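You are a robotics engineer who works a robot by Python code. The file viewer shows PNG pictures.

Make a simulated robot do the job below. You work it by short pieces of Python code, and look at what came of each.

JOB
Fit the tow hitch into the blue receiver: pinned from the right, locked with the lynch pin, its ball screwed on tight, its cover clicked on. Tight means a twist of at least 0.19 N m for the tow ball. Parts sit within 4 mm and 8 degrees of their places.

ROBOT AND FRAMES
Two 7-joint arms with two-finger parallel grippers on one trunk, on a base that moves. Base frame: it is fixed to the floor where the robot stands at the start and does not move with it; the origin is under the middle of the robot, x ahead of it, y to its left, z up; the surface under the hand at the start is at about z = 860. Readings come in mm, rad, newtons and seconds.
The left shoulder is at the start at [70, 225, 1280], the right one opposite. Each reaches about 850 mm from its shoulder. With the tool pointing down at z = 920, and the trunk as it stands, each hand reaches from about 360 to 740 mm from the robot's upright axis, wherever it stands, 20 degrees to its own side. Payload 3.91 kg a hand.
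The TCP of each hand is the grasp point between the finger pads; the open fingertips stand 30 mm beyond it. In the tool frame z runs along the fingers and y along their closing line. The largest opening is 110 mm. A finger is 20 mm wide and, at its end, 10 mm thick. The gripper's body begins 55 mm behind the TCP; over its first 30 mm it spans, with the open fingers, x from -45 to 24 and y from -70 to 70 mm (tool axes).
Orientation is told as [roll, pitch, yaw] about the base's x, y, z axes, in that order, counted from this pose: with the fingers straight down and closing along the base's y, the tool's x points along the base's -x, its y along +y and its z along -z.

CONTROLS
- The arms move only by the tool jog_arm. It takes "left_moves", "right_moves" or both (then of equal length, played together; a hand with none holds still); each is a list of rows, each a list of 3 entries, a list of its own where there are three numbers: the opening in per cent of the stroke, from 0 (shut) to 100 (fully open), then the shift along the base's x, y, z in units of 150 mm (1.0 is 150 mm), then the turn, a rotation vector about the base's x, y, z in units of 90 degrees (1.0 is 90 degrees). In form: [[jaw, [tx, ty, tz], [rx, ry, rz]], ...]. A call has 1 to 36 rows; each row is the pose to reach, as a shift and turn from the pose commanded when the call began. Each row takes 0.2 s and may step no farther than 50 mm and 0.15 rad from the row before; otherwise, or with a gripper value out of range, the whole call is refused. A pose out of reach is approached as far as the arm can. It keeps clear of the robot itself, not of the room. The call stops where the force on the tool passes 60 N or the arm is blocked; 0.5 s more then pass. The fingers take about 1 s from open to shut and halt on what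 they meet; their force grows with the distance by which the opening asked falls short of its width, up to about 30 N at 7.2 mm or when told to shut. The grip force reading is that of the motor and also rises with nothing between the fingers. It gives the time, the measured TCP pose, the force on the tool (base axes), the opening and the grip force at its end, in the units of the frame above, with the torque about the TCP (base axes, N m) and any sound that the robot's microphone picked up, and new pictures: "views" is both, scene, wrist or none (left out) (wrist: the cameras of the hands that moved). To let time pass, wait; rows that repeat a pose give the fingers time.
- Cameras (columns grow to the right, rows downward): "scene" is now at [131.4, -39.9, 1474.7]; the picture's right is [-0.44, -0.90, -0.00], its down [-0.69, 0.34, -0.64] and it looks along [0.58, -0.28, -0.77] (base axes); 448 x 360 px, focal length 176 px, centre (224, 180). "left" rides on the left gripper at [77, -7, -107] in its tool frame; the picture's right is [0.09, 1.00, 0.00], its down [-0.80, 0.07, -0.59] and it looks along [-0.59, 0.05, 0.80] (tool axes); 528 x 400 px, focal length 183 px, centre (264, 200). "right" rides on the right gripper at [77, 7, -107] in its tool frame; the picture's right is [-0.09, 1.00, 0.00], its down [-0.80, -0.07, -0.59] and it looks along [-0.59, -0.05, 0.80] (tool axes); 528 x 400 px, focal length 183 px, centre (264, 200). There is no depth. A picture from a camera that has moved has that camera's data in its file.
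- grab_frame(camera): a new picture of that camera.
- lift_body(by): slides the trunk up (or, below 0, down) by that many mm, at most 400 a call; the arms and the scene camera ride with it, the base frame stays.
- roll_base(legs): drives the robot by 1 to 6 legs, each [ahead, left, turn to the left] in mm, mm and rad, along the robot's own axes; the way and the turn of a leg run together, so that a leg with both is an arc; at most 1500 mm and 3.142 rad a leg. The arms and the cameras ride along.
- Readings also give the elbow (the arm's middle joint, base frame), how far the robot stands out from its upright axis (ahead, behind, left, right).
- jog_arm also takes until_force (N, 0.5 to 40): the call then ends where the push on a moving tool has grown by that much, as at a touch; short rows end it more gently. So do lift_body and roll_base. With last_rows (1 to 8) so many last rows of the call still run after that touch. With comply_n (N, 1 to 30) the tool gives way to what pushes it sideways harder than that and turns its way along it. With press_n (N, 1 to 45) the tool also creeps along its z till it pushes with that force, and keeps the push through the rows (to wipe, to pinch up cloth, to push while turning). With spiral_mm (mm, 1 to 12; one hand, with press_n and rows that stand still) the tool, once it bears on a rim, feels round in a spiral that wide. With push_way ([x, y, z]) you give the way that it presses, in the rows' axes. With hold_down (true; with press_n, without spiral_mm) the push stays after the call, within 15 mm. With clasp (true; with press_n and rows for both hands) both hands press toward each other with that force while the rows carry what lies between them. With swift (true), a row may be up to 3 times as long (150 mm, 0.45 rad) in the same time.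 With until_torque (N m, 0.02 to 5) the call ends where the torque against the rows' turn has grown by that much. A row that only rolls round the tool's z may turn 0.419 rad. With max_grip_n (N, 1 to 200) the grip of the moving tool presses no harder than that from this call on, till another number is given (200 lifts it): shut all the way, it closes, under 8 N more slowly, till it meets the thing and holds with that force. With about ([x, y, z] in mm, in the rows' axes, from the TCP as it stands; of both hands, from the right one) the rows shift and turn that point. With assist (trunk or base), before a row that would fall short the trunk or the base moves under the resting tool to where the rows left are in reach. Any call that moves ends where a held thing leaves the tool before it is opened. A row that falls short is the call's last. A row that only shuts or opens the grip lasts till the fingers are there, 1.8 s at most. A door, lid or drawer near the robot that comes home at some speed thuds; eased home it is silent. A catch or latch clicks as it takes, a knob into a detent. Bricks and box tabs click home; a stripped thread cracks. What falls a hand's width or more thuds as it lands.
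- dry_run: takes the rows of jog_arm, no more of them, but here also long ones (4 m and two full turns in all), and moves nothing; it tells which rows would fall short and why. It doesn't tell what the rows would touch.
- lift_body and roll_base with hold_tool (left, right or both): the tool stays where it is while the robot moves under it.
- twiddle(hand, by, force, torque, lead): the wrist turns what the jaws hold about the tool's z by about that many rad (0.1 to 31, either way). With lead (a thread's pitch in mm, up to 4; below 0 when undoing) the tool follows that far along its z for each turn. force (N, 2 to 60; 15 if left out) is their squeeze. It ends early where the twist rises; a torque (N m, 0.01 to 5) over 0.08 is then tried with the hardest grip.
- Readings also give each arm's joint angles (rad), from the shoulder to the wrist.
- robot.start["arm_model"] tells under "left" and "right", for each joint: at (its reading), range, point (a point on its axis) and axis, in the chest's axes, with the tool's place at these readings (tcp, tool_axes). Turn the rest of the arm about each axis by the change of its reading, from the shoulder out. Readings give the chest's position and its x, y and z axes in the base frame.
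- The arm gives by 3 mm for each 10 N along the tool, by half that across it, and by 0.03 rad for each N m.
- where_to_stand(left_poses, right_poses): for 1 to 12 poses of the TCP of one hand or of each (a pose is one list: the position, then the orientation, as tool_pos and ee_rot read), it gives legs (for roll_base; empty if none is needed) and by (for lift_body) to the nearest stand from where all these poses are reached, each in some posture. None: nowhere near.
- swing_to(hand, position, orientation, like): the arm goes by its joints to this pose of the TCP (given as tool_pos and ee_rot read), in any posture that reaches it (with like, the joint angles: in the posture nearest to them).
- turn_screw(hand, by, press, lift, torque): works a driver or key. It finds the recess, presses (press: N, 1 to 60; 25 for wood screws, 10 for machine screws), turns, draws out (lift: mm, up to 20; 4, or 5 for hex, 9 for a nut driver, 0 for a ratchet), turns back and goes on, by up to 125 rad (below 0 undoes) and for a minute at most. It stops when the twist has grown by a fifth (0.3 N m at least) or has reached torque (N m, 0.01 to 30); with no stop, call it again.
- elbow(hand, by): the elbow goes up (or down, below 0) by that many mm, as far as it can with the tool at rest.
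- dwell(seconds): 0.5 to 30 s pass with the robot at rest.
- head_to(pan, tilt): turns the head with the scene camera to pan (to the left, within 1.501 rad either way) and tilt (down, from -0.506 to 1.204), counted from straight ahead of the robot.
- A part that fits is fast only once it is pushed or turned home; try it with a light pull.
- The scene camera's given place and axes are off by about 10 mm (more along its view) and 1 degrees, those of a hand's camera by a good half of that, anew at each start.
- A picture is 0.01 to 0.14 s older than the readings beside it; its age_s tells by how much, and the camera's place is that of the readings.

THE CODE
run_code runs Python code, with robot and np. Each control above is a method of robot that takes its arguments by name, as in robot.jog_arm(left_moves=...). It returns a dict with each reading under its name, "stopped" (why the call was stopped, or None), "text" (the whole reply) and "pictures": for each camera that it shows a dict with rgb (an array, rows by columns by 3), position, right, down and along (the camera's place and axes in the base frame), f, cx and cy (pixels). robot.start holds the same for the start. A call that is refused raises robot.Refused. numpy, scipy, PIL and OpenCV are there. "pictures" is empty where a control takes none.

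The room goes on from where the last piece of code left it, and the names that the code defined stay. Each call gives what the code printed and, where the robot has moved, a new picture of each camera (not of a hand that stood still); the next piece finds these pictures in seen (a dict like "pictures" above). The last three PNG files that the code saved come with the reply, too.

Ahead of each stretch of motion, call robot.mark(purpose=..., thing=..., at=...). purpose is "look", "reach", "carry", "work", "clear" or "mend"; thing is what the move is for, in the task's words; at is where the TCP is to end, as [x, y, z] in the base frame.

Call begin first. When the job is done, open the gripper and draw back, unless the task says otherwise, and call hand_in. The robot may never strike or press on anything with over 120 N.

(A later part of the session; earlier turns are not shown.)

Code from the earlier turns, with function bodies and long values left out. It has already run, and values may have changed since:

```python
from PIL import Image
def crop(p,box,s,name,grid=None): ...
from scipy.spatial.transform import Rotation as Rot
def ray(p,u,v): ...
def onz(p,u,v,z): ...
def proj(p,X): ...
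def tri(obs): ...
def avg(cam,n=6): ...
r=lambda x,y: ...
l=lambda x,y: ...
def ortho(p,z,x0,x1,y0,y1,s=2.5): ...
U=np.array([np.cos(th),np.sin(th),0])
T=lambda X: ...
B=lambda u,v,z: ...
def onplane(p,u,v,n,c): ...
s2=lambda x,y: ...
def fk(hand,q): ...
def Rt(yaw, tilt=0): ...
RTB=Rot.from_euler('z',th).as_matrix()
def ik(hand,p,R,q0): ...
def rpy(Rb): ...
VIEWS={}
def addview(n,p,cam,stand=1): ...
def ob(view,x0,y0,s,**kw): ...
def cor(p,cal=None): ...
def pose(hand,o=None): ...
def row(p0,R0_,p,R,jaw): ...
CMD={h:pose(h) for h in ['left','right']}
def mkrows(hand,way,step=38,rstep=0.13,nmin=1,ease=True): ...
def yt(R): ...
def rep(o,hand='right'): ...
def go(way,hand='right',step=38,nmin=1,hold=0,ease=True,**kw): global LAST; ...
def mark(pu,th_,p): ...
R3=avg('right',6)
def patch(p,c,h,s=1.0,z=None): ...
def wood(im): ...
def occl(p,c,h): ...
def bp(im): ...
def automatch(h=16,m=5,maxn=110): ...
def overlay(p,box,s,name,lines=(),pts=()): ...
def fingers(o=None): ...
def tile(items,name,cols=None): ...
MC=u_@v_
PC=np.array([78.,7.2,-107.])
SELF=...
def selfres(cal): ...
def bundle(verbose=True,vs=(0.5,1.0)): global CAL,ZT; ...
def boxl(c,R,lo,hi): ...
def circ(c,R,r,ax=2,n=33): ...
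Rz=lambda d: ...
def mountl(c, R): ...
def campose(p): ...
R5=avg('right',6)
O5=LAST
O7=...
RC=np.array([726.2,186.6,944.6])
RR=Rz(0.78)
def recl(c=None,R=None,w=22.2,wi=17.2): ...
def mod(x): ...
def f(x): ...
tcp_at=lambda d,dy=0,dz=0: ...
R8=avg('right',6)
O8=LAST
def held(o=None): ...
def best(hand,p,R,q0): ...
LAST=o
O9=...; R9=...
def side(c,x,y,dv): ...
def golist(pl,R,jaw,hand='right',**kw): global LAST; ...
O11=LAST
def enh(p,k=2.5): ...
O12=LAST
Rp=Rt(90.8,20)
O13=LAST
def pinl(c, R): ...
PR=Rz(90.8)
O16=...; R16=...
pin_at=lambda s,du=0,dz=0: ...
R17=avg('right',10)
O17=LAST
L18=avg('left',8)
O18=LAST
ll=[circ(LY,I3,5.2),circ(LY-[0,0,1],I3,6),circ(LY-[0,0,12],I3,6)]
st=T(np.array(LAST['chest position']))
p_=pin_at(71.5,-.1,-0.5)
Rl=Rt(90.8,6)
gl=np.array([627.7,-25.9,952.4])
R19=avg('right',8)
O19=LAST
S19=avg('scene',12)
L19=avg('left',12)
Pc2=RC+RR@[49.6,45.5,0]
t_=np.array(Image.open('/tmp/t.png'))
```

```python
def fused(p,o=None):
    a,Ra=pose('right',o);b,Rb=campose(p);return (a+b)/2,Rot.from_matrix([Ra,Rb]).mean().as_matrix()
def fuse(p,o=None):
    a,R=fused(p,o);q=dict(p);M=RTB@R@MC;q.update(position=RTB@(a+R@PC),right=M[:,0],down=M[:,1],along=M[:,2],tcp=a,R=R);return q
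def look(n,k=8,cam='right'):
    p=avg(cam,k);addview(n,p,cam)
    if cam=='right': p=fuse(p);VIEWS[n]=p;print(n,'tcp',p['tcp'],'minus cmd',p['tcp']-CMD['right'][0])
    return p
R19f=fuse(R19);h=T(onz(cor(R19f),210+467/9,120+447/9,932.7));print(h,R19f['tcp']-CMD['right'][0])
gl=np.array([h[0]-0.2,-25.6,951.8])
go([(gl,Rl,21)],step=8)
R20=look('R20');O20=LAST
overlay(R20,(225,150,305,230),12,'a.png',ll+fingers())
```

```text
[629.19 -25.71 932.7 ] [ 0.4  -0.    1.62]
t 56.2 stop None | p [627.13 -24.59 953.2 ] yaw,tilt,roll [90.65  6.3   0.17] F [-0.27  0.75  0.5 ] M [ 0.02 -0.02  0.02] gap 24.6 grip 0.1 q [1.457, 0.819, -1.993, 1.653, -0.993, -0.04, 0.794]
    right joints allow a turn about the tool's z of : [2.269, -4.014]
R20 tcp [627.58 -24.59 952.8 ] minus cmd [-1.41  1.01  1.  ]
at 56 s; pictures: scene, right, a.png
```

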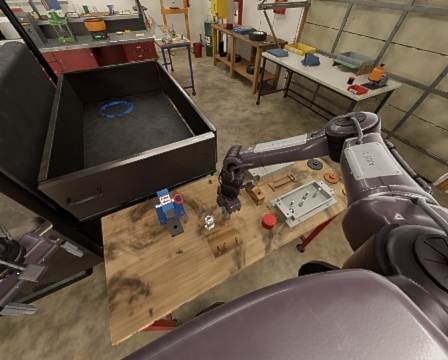

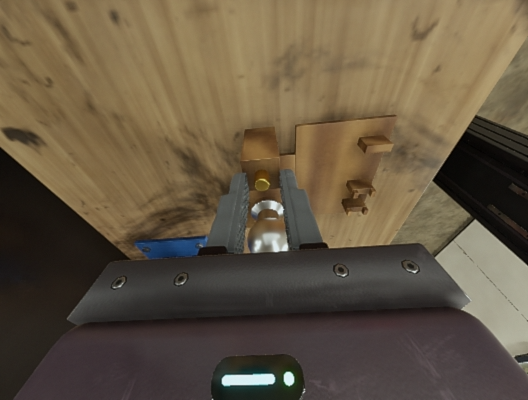

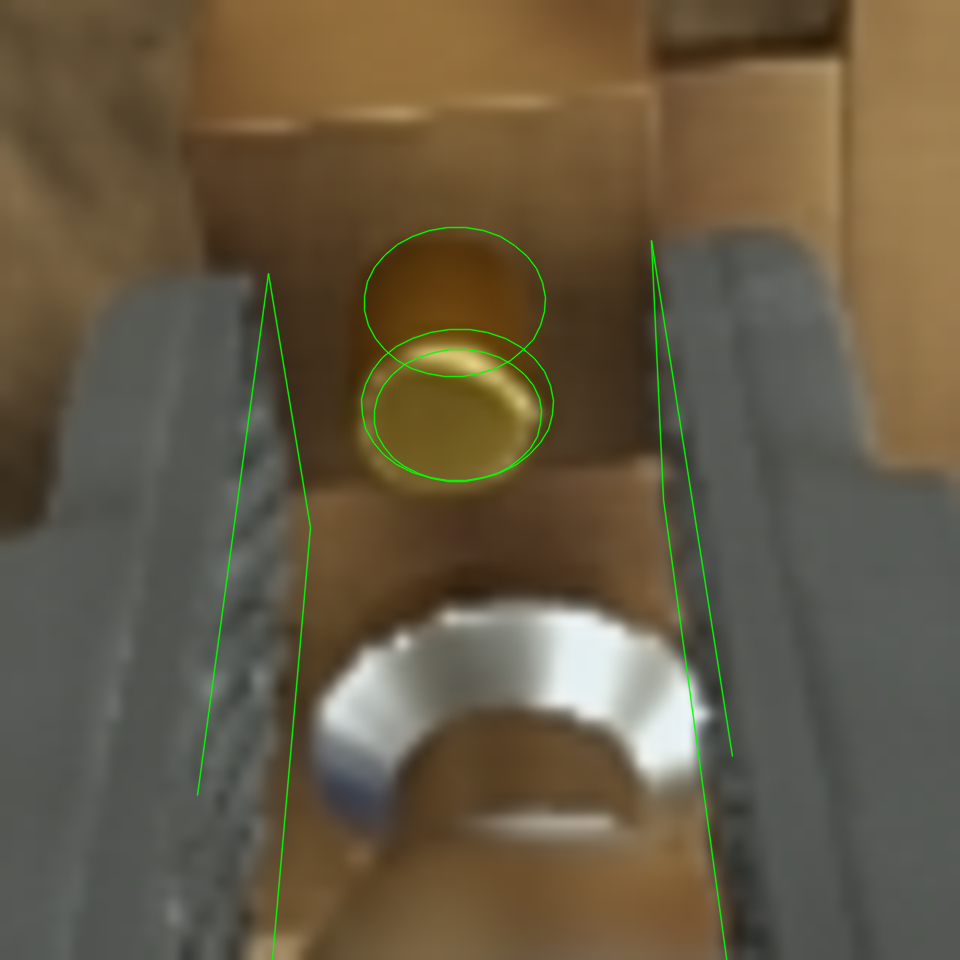

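```python
gl2=gl+[0.6,-0.4,-0.4]
o=go([(gl2,Rl,0)],hold=2)
R21=look('R21');O21=LAST
CH=RC+RR@[48.6,31.8,6.3];print(CH)
if 8<o['right_finger_gap']<14 and o['right_grasp_force']>15:
    g=np.array([CH[0],CH[1]+0.3,1042.])
    mark('carry','lynch pin',g)
    go([(gl2+[0,0,25],Rl,0),(gl2+[0,0,60],Rl,0),((660,30,1055),Rl,0),((750,180,1066),Rl,0),(g,Rl,0)],step=30)
    R22=look('R22');O22=LAST;L22=look('L22',10,'left')
    tile([(R21,(235,135,295,215),11),(R22,(235,135,295,215),11)],'a.png');crop(L22,(0,50,80,130),10,'b.png')
```

```text
t 57.6 stop None | p [627.17 -26.17 952.5 ] yaw,tilt,roll [90.47  6.07 -0.11] F [-0.18 -0.38 -0.2 ] M [ 0.    0.   -0.03] gap 10.9 grip 29.3 q [1.456, 0.82, -1.995, 1.656, -0.99, -0.051, 0.794]
    left_mean force : [0.03, 0.2, -0.11]
    right_mean force : [-0.13, -0.32, -0.02]
    right joints allow a turn about the tool's z of : [2.269, -4.014]
R21 tcp [627.29 -26.36 952.73] minus cmd [-2.3  -0.36  1.33]
[774.36 219.06 950.9 ]
t 60.7 stop None | p [ 774.68  224.07 1047.7 ] yaw,tilt,roll [90.65  6.13 -0.17] F [-0.86  2.67  9.5 ] M [-0.05  0.07  0.01] gap 11.0 grip 29.9 q [1.529, -0.185, -1.974, 0.565, -1.23, 0.382, 0.806]
    right joints allow a turn about the tool's z of : [2.618, -4.363]
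R22 tcp [ 775.2   224.03 1047.67] minus cmd [ 0.52 -0.04 -0.03]
at 61 s; pictures: scene, right, a.png, b.png
```

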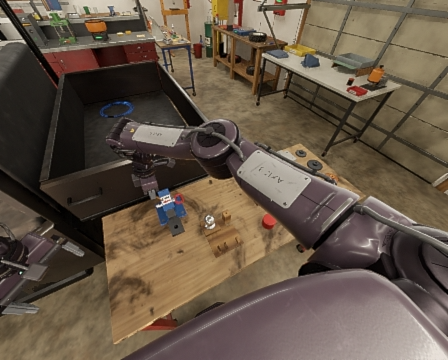

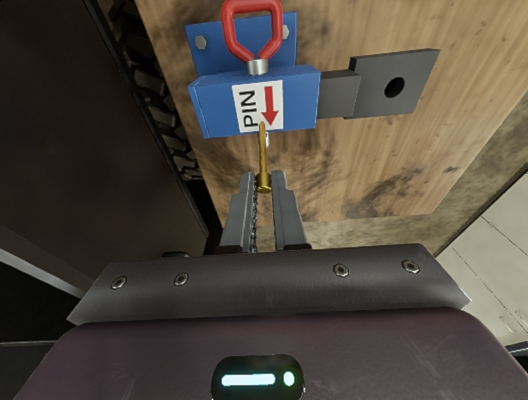

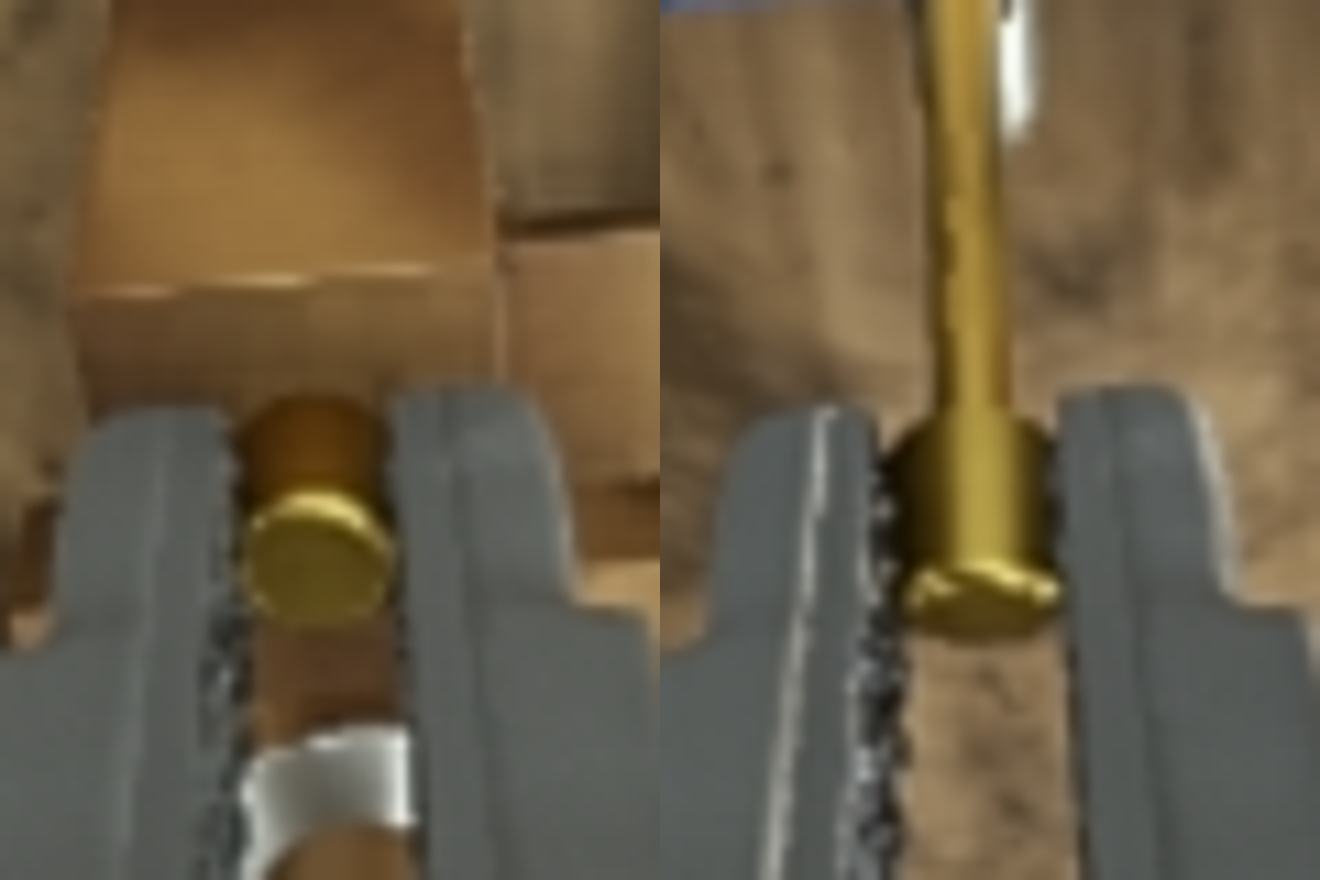

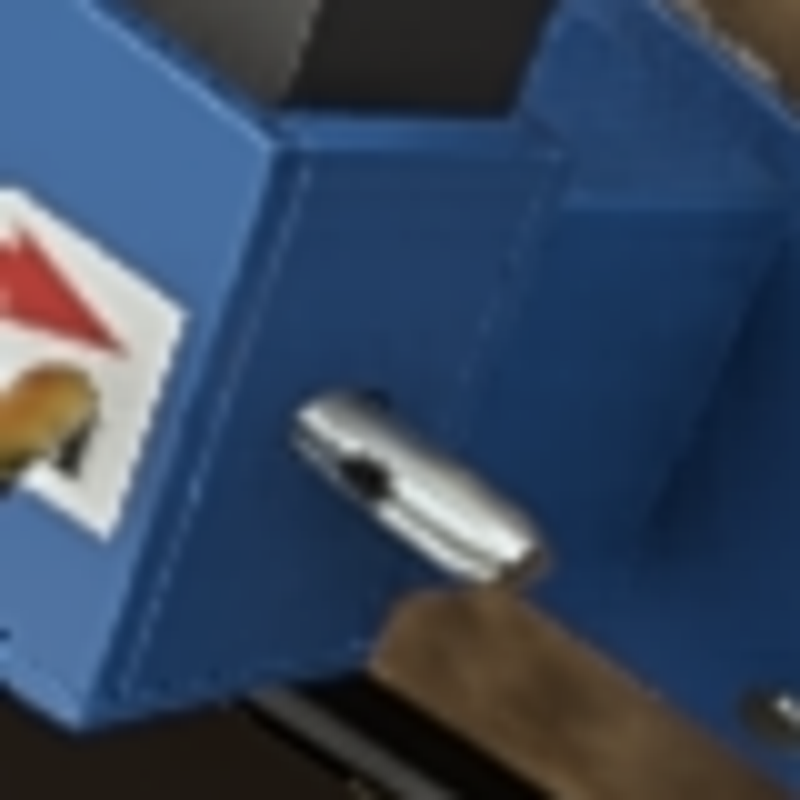

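```python
crop(R22,(225,100,305,205),11,'a.png')
c=cor(R22);tipR=T(onz(c,261,122,967.5));print('tip R',tipR,'tip L',T(onz(cor(L22),6.8,50+39,967.5)))
cs=cor(SELF)
def toolpt(x,y):
    o_,d=ray(cs,x,y);return o_,d
for nm,p,q in [('before',R21,(235+320/11,135+568/11)),('now',R22,(235+(982-660)/11,135+607/11))]:
    for dz in(-19,-20,-21): print(nm,dz,T(onz(cor(p),*q,p['tcp'][2]+dz))-p['tcp'])
print(LAST['text'])
```

```text
tip R [774.83 198.17 967.5 ] tip L [776.09 198.05 967.5 ]
before -19 [ -0.34  -1.01 -19.  ]
before -20 [ -0.29  -0.21 -20.  ]
before -21 [ -0.24   0.59 -21.  ]
now -19 [ -0.22   2.45 -19.  ]
now -20 [ -0.17   3.29 -20.  ]
now -21 [ -0.12   4.13 -21.  ]
time: 60.7
left_tool_pos: [673.3, 247.4, 1150.4]
left_ee_rot: [0.002, 0.005, 0.439]
left_contact_force: [-0.7, -0.4, 0.2]
left_wrist_torque: [0.03, -0.04, 0.01]
left_finger_gap: 110.1
left_grasp_force: 0.1
left_joint angles: [2.429, 0.983, -2.494, 2.241, -1.18, 0.244, -2.82]
left_elbow: [577.8, 500.5, 1514.9]
right_tool_pos: [804.6, -54.4, 1047.7]
right_ee_rot: [-0.003, -0.107, 1.233]
right_contact_force: [0.1, 2.8, 9.5]
right_wrist_torque: [-0.02, 0.08, 0.01]
right_finger_gap: 11.0
right_grasp_force: 29.9
right_joint angles: [1.529, -0.185, -1.974, 0.565, -1.23, 0.382, 0.806]
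right_elbow: [509.4, -138.0, 1373.4]
right joints allow a turn about the tool's z of: [2.618, -4.363]
trunk travel left (down, up): [-885.0, 55.0]
robot x, y, heading: [228.9, 129.3, -0.359]
stands out: [662.0, 265.0, 551.0, 285.0]
chest position: [233.2, 133.2, 1391.6]
chest axes: [[0.9362, -0.3515, -0.0022], [0.3515, 0.9362, -0.0028], [0.003, 0.0019, 1.0]]
head pan, tilt: [-0.454, 0.874]
at 61 s; pictures: a.png
```

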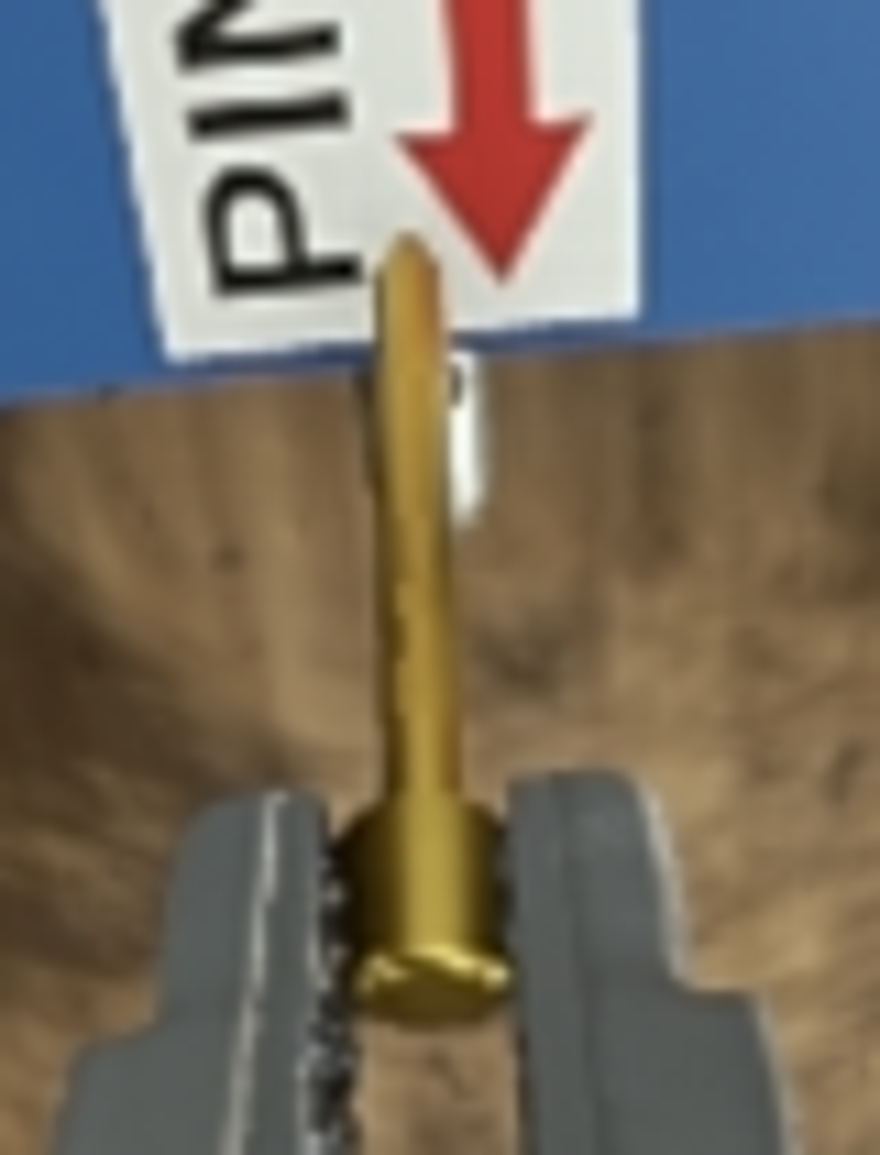

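```python
print('wall',T(onz(cor(R22),225+600/11,100+340/11,966.3)))
CMD['right']=(g.copy(),Rl)
vw=209.0
arc=lambda t:np.array([761,vw+2.1+56.5*np.sin(np.radians(t)),955.5+56.5*np.cos(np.radians(t))+26.3-1.0])
pl=[(774,221,1051),(771,229,1053),(766,239,1051),(762,241,1043),arc(26)+[0,4,0]]+[arc(t) for t in(26,22,17,12,8,5,2.5,1,0)]
d_=robot.dry_run(right_moves=[row(*CMD['right'],p,Rl,0) for p in pl])['text'];print(d_)
if 'every row' in d_:
    mark('mend','lynch pin',pl[-1])
    golist(pl,Rl,0)
    R23=look('R23');O23=LAST;L23=look('L23',10,'left')
    crop(R23,(225,100,305,205),9,'a.png');crop(L23,(0,40,80,120),10,'b.png')
```

```text
wall [758.36 208.12 966.3 ]
every row is in reach
t 63.8 stop None | p [ 760.84  213.28 1038.1 ] yaw,tilt,roll [90.65  6.53 -0.29] F [0.53 1.47 0.6 ] M [ 0.17 -0.    0.01] gap 10.8 grip 29.9 q [1.524, -0.052, -1.89, 0.789, -1.215, 0.257, 0.873]
    right joints allow a turn about the tool's z of : [2.443, -4.363]
R23 tcp [ 760.57  213.6  1037.56] minus cmd [-0.43  2.5   0.26]
at 64 s; pictures: scene, right, a.png, b.png
```

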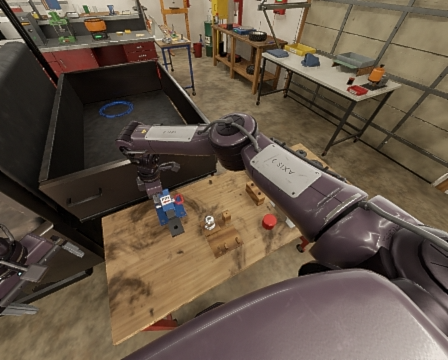

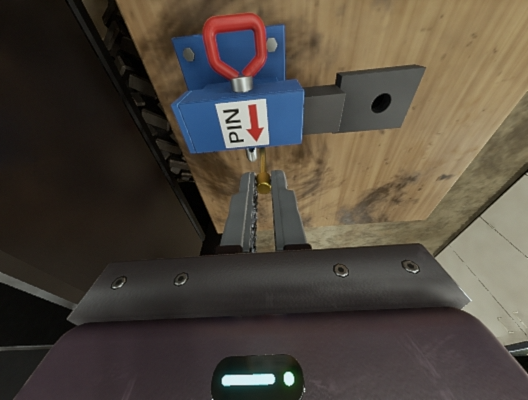

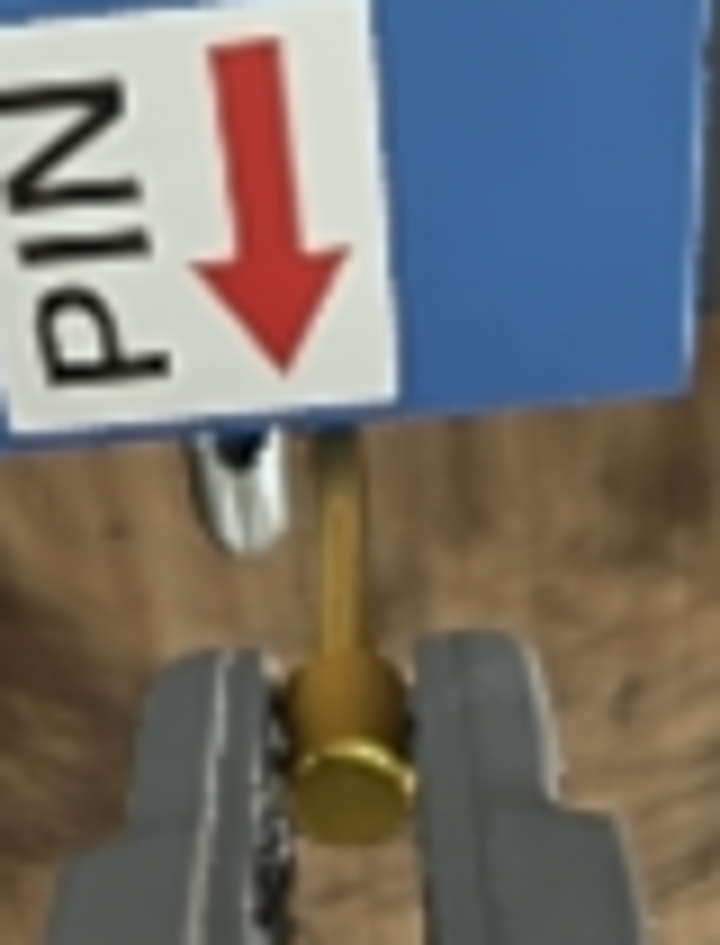

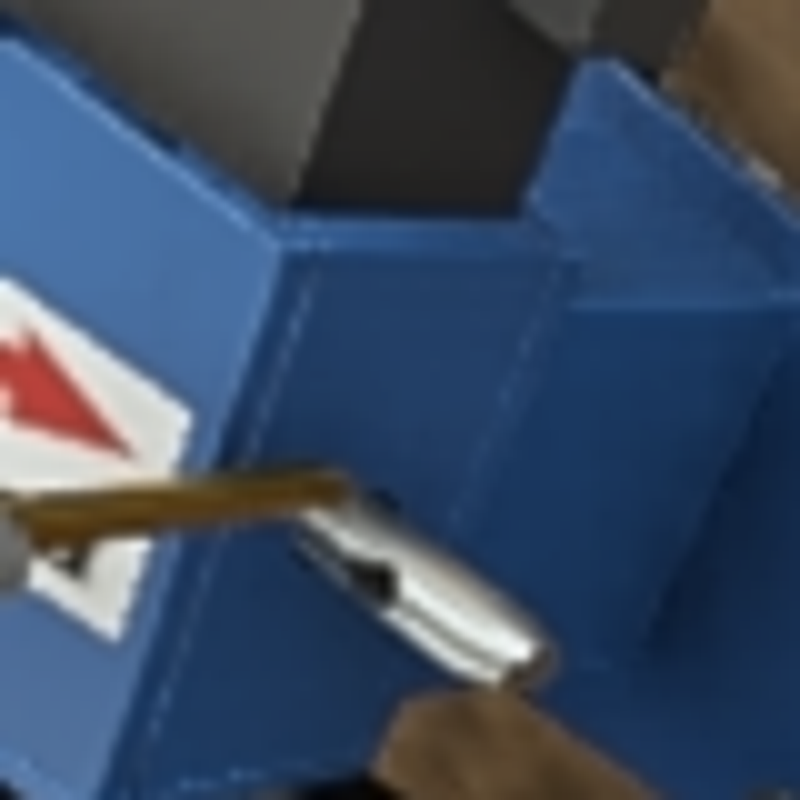

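```python
def anchor(p,uv,X):
    c=cor(p);o_,d=ray(c,*uv);r_=B(*X)-o_;c['position']=o_+(r_-d*(r_@d));return c
corner=RC+RR@[0,21.8,21.8]
c=anchor(L23,(28.0,40+25.2),corner)
a=T(onplane(c,2.0,40+52.2,U,760.6));b=T(onplane(c,32.0,40+49.0,U,760.6));t_=T(onplane(c,36.8,40+48.6,U,760.6))
print(a,b,t_,np.degrees(np.arctan2(a[1]-b[1],a[2]-b[2])))
print('hole L',T(onz(c,37.3,40+58.1,951)),'hole R',T(onz(cor(R23),225+239/9,100+447/9,951)),'edge',T(onz(cor(R23),225+239/9,100+431/9,966.4)), 'corner',T(onz(cor(R23),225+692/9,100+392/9,966.4)),corner)
print(T(tri([(c,37.3,40+58.1),(cor(R23),225+239/9,100+447/9)])[0]))
tile([(R23,(190,5,280,100),7),(R23,(238,138,272,168),20)],'a.png')
```

```text
[760.6  214.34 994.21] [760.6  213.72 957.43] [760.6  213.77 950.81] 0.955316346479672
hole L [773.87 217.98 951.  ] hole R [772.79 217.69 951.  ] edge [770.98 207.79 966.4 ] corner [724.3  207.35 966.4 ] [725.9 208.4 966.4]
[773.16 217.94 951.2 ]
at 64 s; pictures: a.png
```

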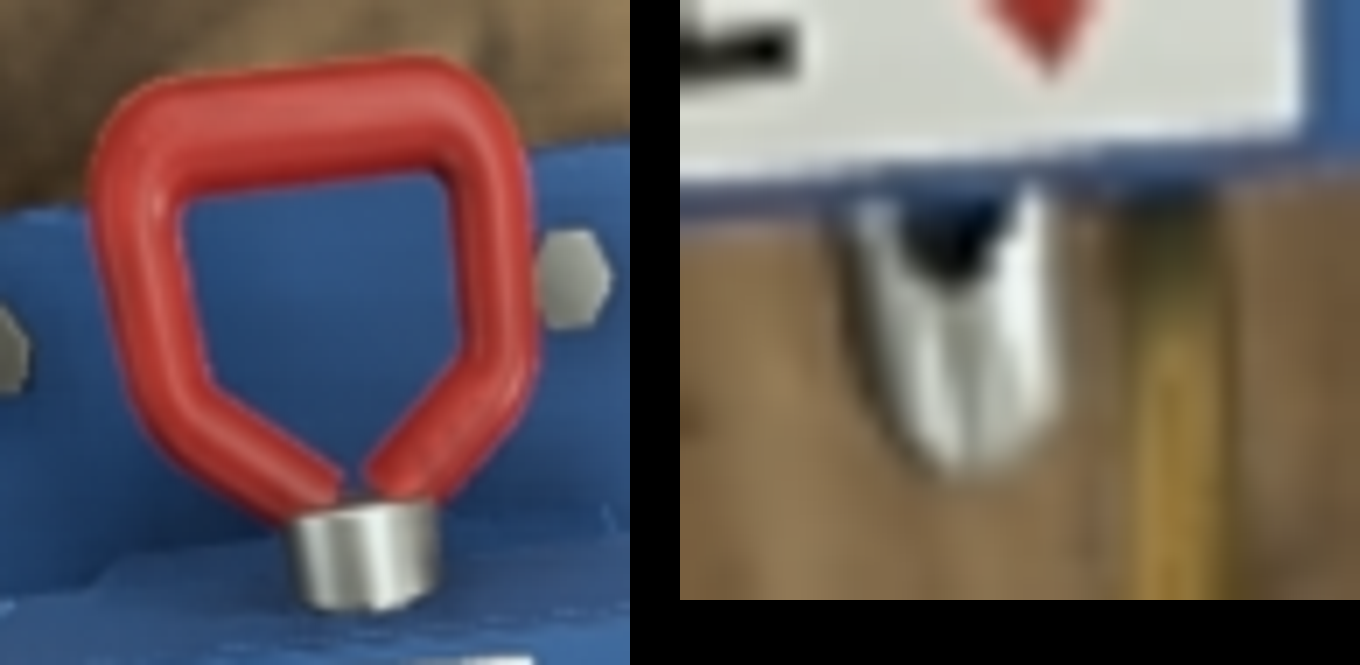

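```python
print('far edge',T(onz(cor(R23),238+270/20,138+291/20,951)))
pl=[(761,209.3,1037.3),(761,209.3,1038),(762,213,1041),(767,216,1042.5),(771,216.5,1042.3),(773,216.6,1041.6)]
mark('carry','lynch pin',pl[-1])
golist(pl,Rl,0)
R24=look('R24');O24=LAST;L24=look('L24',10,'left')
tile([(R24,(245,130,280,170),18),(L24,(15,70,60,115),16)],'a.png');crop(L24,(0,40,80,120),10,'b.png')
```

```text
far edge [773.25 220.95 951.  ]
t 66.0 stop None | p [ 771.83  216.12 1041.9 ] yaw,tilt,roll [90.7   6.3  -0.17] F [ 0.28  0.1  -0.1 ] M [-0.02  0.02  0.03] gap 10.8 grip 29.5 q [1.524, -0.122, -1.922, 0.66, -1.227, 0.312, 0.826]
    right joints allow a turn about the tool's z of : [2.618, -4.363]
R24 tcp [ 772.23  216.2  1041.78] minus cmd [-0.77 -0.4   0.18]
at 66 s; pictures: scene, right, a.png, b.png
```

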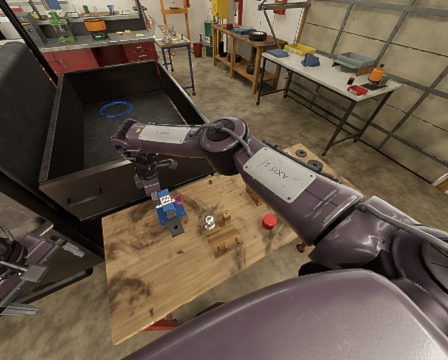

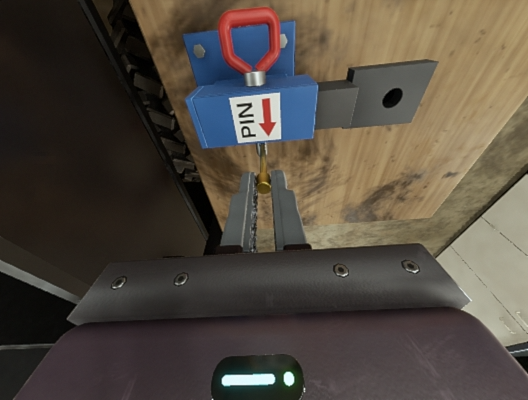

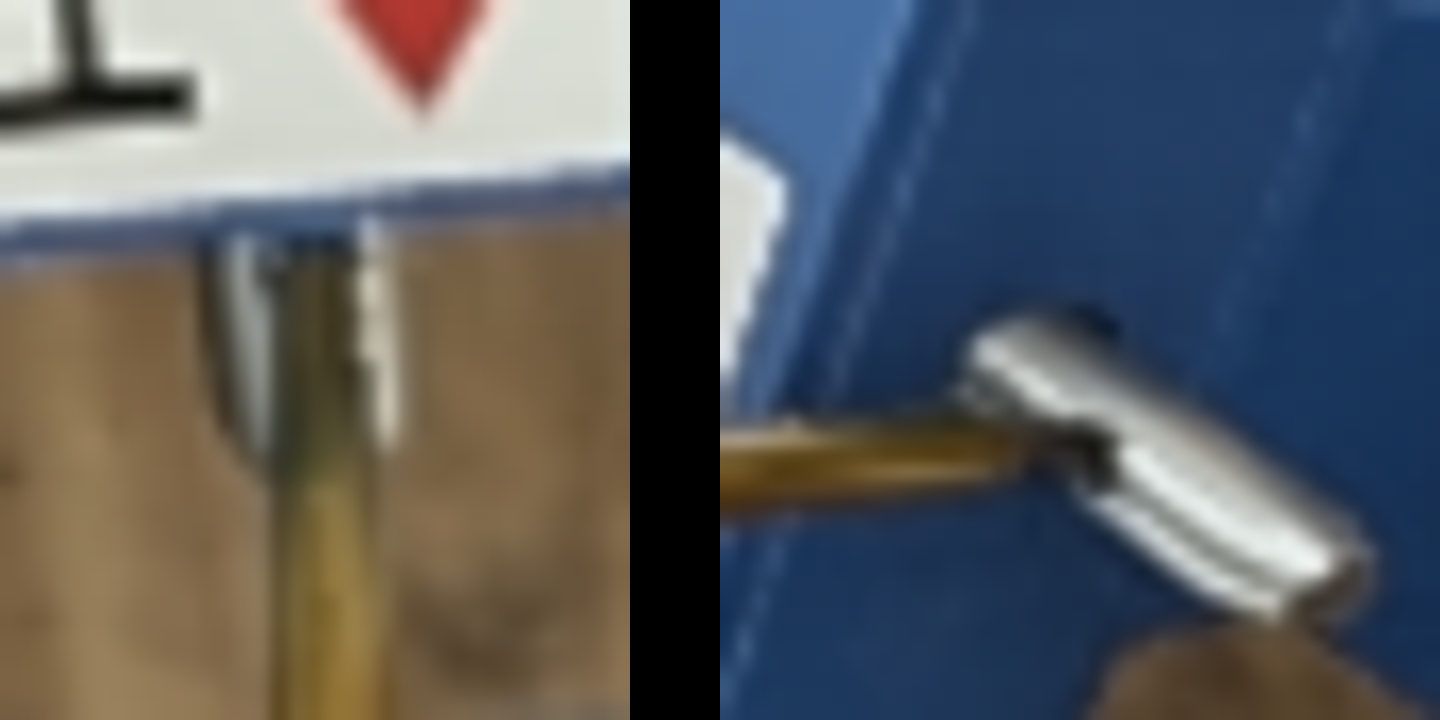

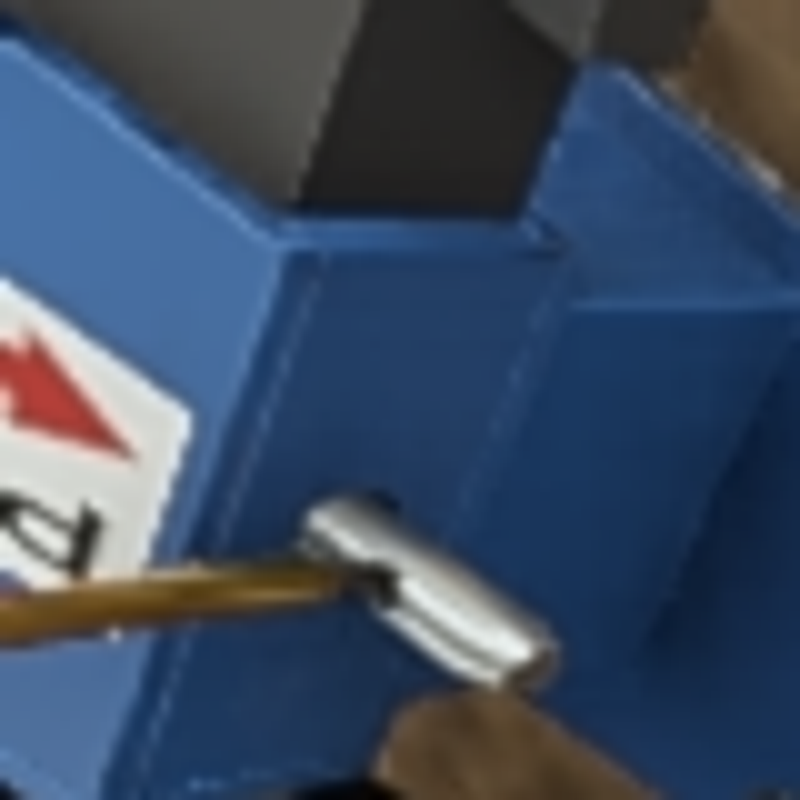

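```python
pl=[(773.8,218.2,1041),(773.8,218.2,1039.5),(773.8,218.2,1038),(773.8,218.2,1036.5),(773.9,218.2,1035),(774.1,218.2,1033.5),(774.3,218.3,1032),(774.6,218.4,1030),(774.8,218.5,1028),(774.9,218.5,1026)]
mark('work','lynch pin',(775,218.8,983))
golist(pl,Rl,0,until_force=4)
R25=look('R25');O25=LAST;L25=look('L25',10,'left')
tile([(R25,(245,135,280,175),18),(L25,(15,70,60,115),16)],'a.png')
```

```text
t 68.3 stop None | p [ 775.35  218.14 1027.6 ] yaw,tilt,roll [90.7   6.3  -0.17] F [ 1.42 -0.97 -1.  ] M [0.02 0.04 0.01] gap 10.8 grip 29.9 q [1.513, -0.159, -1.998, 0.616, -1.18, 0.374, 0.84]
    right joints allow a turn about the tool's z of : [2.618, -4.363]
R25 tcp [ 774.75  217.88 1026.87] minus cmd [-0.15 -0.62  0.87]
at 68 s; pictures: scene, right, a.png
```

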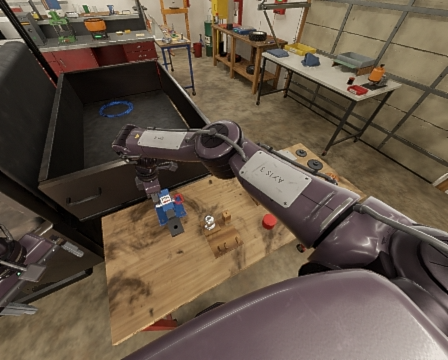

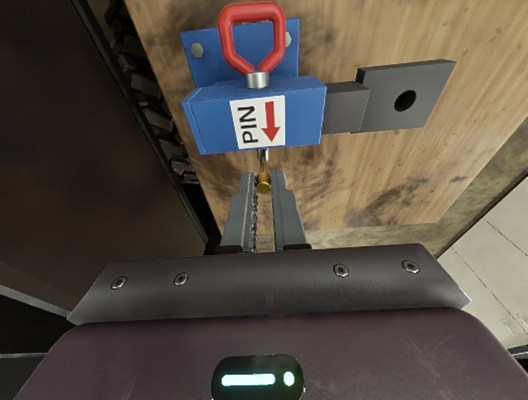

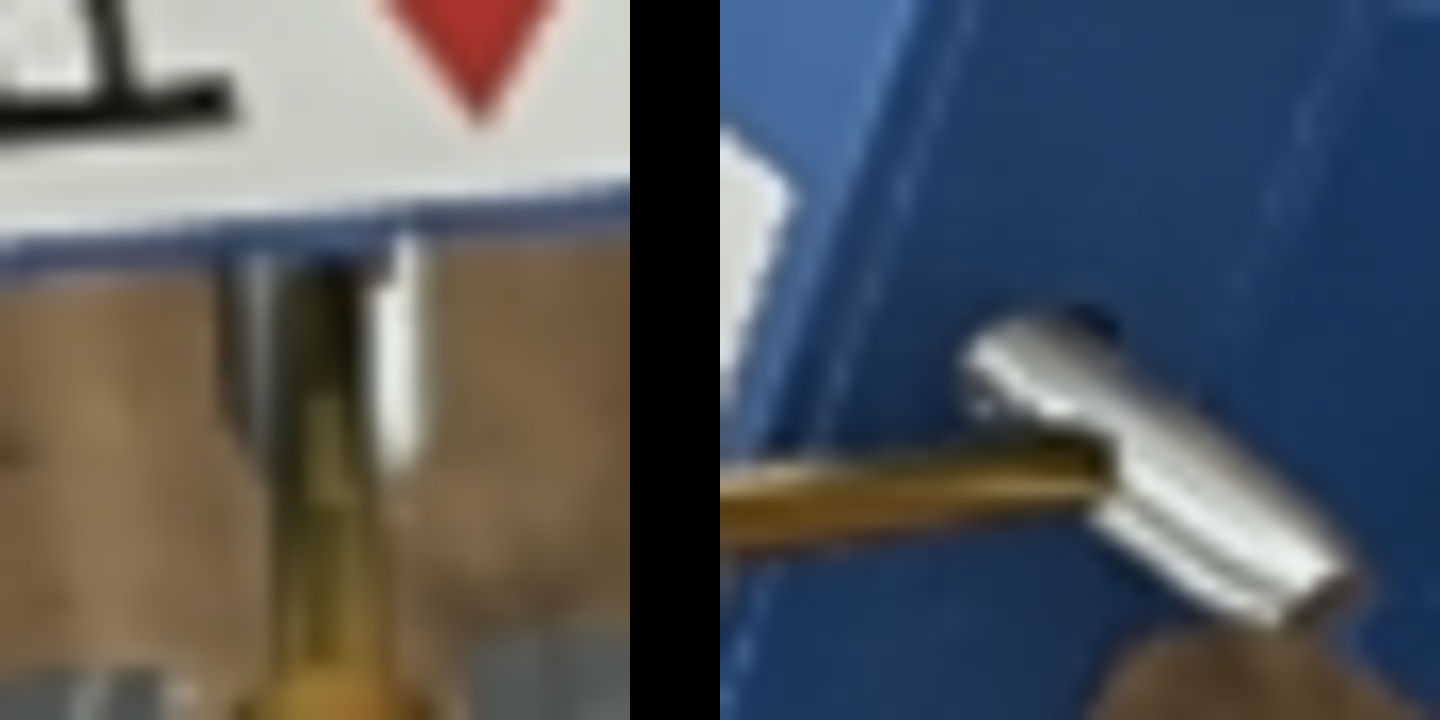

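```python
zs=[1023,1019,1014,1009,1004,1000,997,995,993,990,987,985,984,983,982,981,980]
pl=[(774.7,min(219.6,218.7+0.2*i),z) for i,z in enumerate(zs)]
d_=robot.dry_run(right_moves=[row(*CMD['right'],p,Rl,0) for p in pl])['text'];print(d_)
if 'every row' in d_:
    golist(pl,Rl,0,until_force=6)
    R26=look('R26');O26=LAST;L26=look('L26',10,'left')
    tile([(R26,(225,135,300,210),9),(L26,(5,60,85,125),10)],'a.png')
```

```text
every row is in reach
t 72.1 stop None | p [775.04 218.99 980.1 ] yaw,tilt,roll [90.7   6.25 -0.06] F [-1.36 -2.41  1.  ] M [-0.07  0.01  0.02] gap 10.8 grip 30.3 q [1.398, -0.264, -2.112, 0.407, -1.112, 0.447, 0.801]
    right joints allow a turn about the tool's z of : [0.524, -4.189]
R26 tcp [774.18 219.15 979.63] minus cmd [-0.52 -0.45 -0.37]
at 72 s; pictures: scene, right, a.png
```

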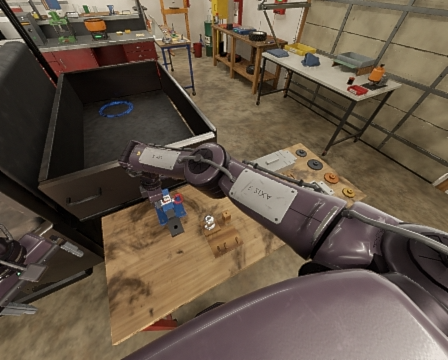

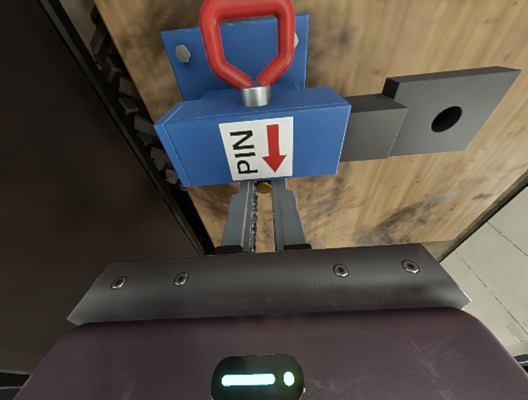

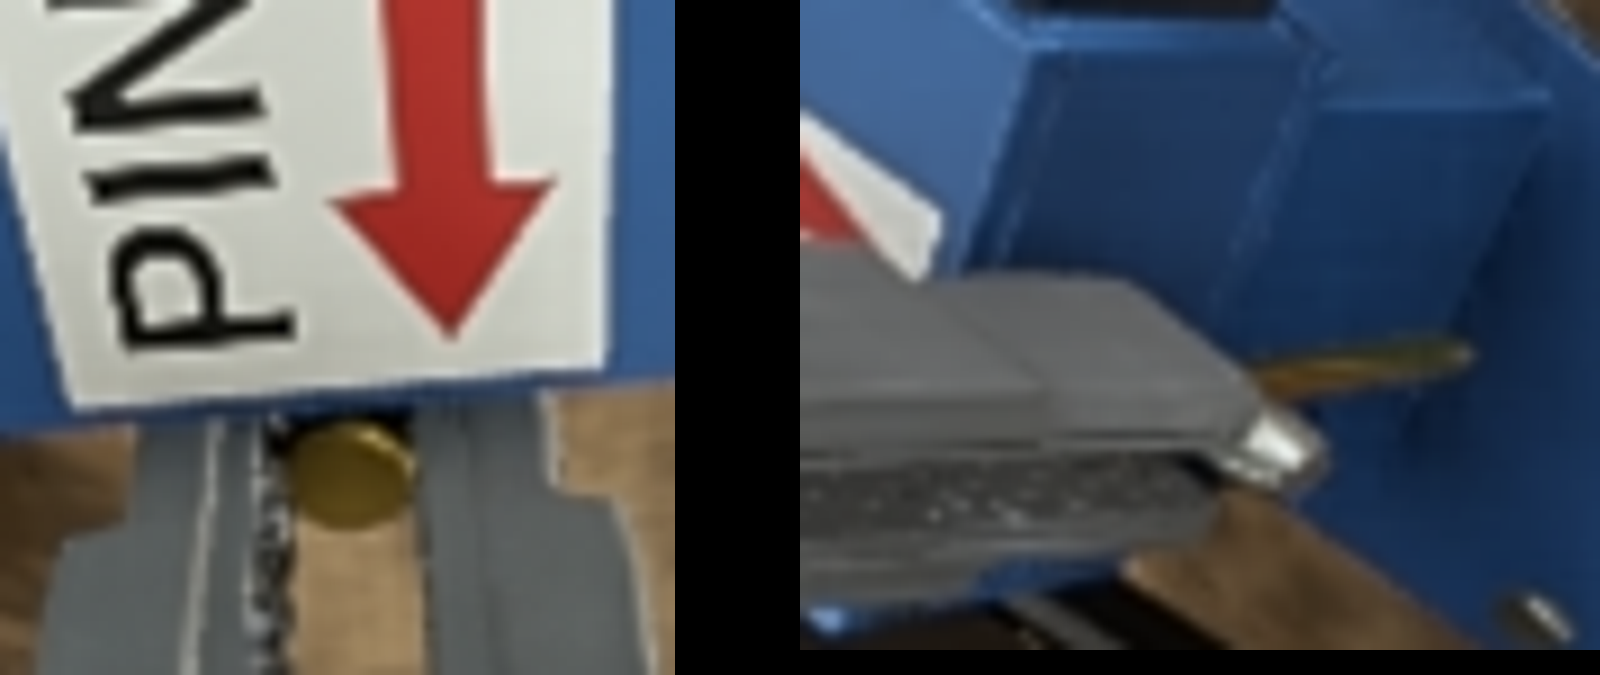

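```python
pl=[(774.7,219.0,z) for z in (979.4,978.8,978.2,977.6,977.0)]
golist(pl,Rl,0,until_force=4)
R27=look('R27');O27=LAST
# ball geometry from earlier pictures
tile([(R3,(35,60,145,160),6),(R16,(380,115,490,215),6),(R8,(70,125,180,225),6),(R10,(28,95,138,195),6)],'a.png',2)
tile([(R5,(0,185,140,325),5),(R17,(388,70,528,210),5)],'b.png')
```

```text
t 73.8 stop stopped in row 5 (right hand): the force on the tool changed by as much as was asked; the commanded pose now lies on the row's line, as far along as the tool got | p [775.3  218.87 980.2 ] yaw,tilt,roll [90.7   6.25 -0.06] F [ 0.21 -2.9  -0.7 ] M [-0.06  0.04 -0.02] gap 10.8 grip 30.0 q [1.398, -0.262, -2.108, 0.41, -1.112, 0.443, 0.799]
    right joints allow a turn about the tool's z of : [0.524, -4.189]
    stopped in row 5 (right hand) : the force on the tool changed by as much as was asked; the commanded pose now lies on the row's line, as far along as the tool got
R27 tcp [774.45 219.07 979.72] minus cmd [-0.85  0.2  -0.48]
Traceback (most recent call last):
  File "code56", line 6, in <module>
    tile([(R3,(35,60,145,160),6),(R16,(380,115,490,215),6),(R8,(70,125,180,225),6),(R10,(28,95,138,195),6)],'a.png',2)
                                                                                    ^^^
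NameError: name 'R10' is not defined
at 74 s; pictures: scene
```

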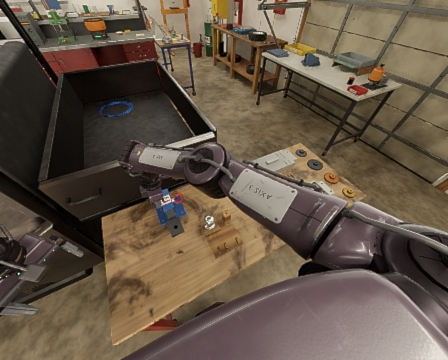

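```python
CMD['right']=(np.array([774.7,219.0,980.0]),Rl)
for n,o_ in [('R8',O8),('R9',O9),('R16',O16),('R17',O17),('R5',O5),('R7',O7),('R19',O19),('R11',O11),('R12',O12),('R13',O13),('R18',O18)]: VIEWS[n]=fuse(VIEWS[n],o_)
tile([(R3,(35,60,145,160),6),(R16,(380,115,490,215),6),(R8,(70,125,180,225),6),(R9,(75,130,185,230),6)],'a.png',2)
tile([(R5,(0,185,140,325),5),(R17,(388,70,528,210),5)],'b.png')
```

```text
at 74 s; pictures: a.png, b.png
```

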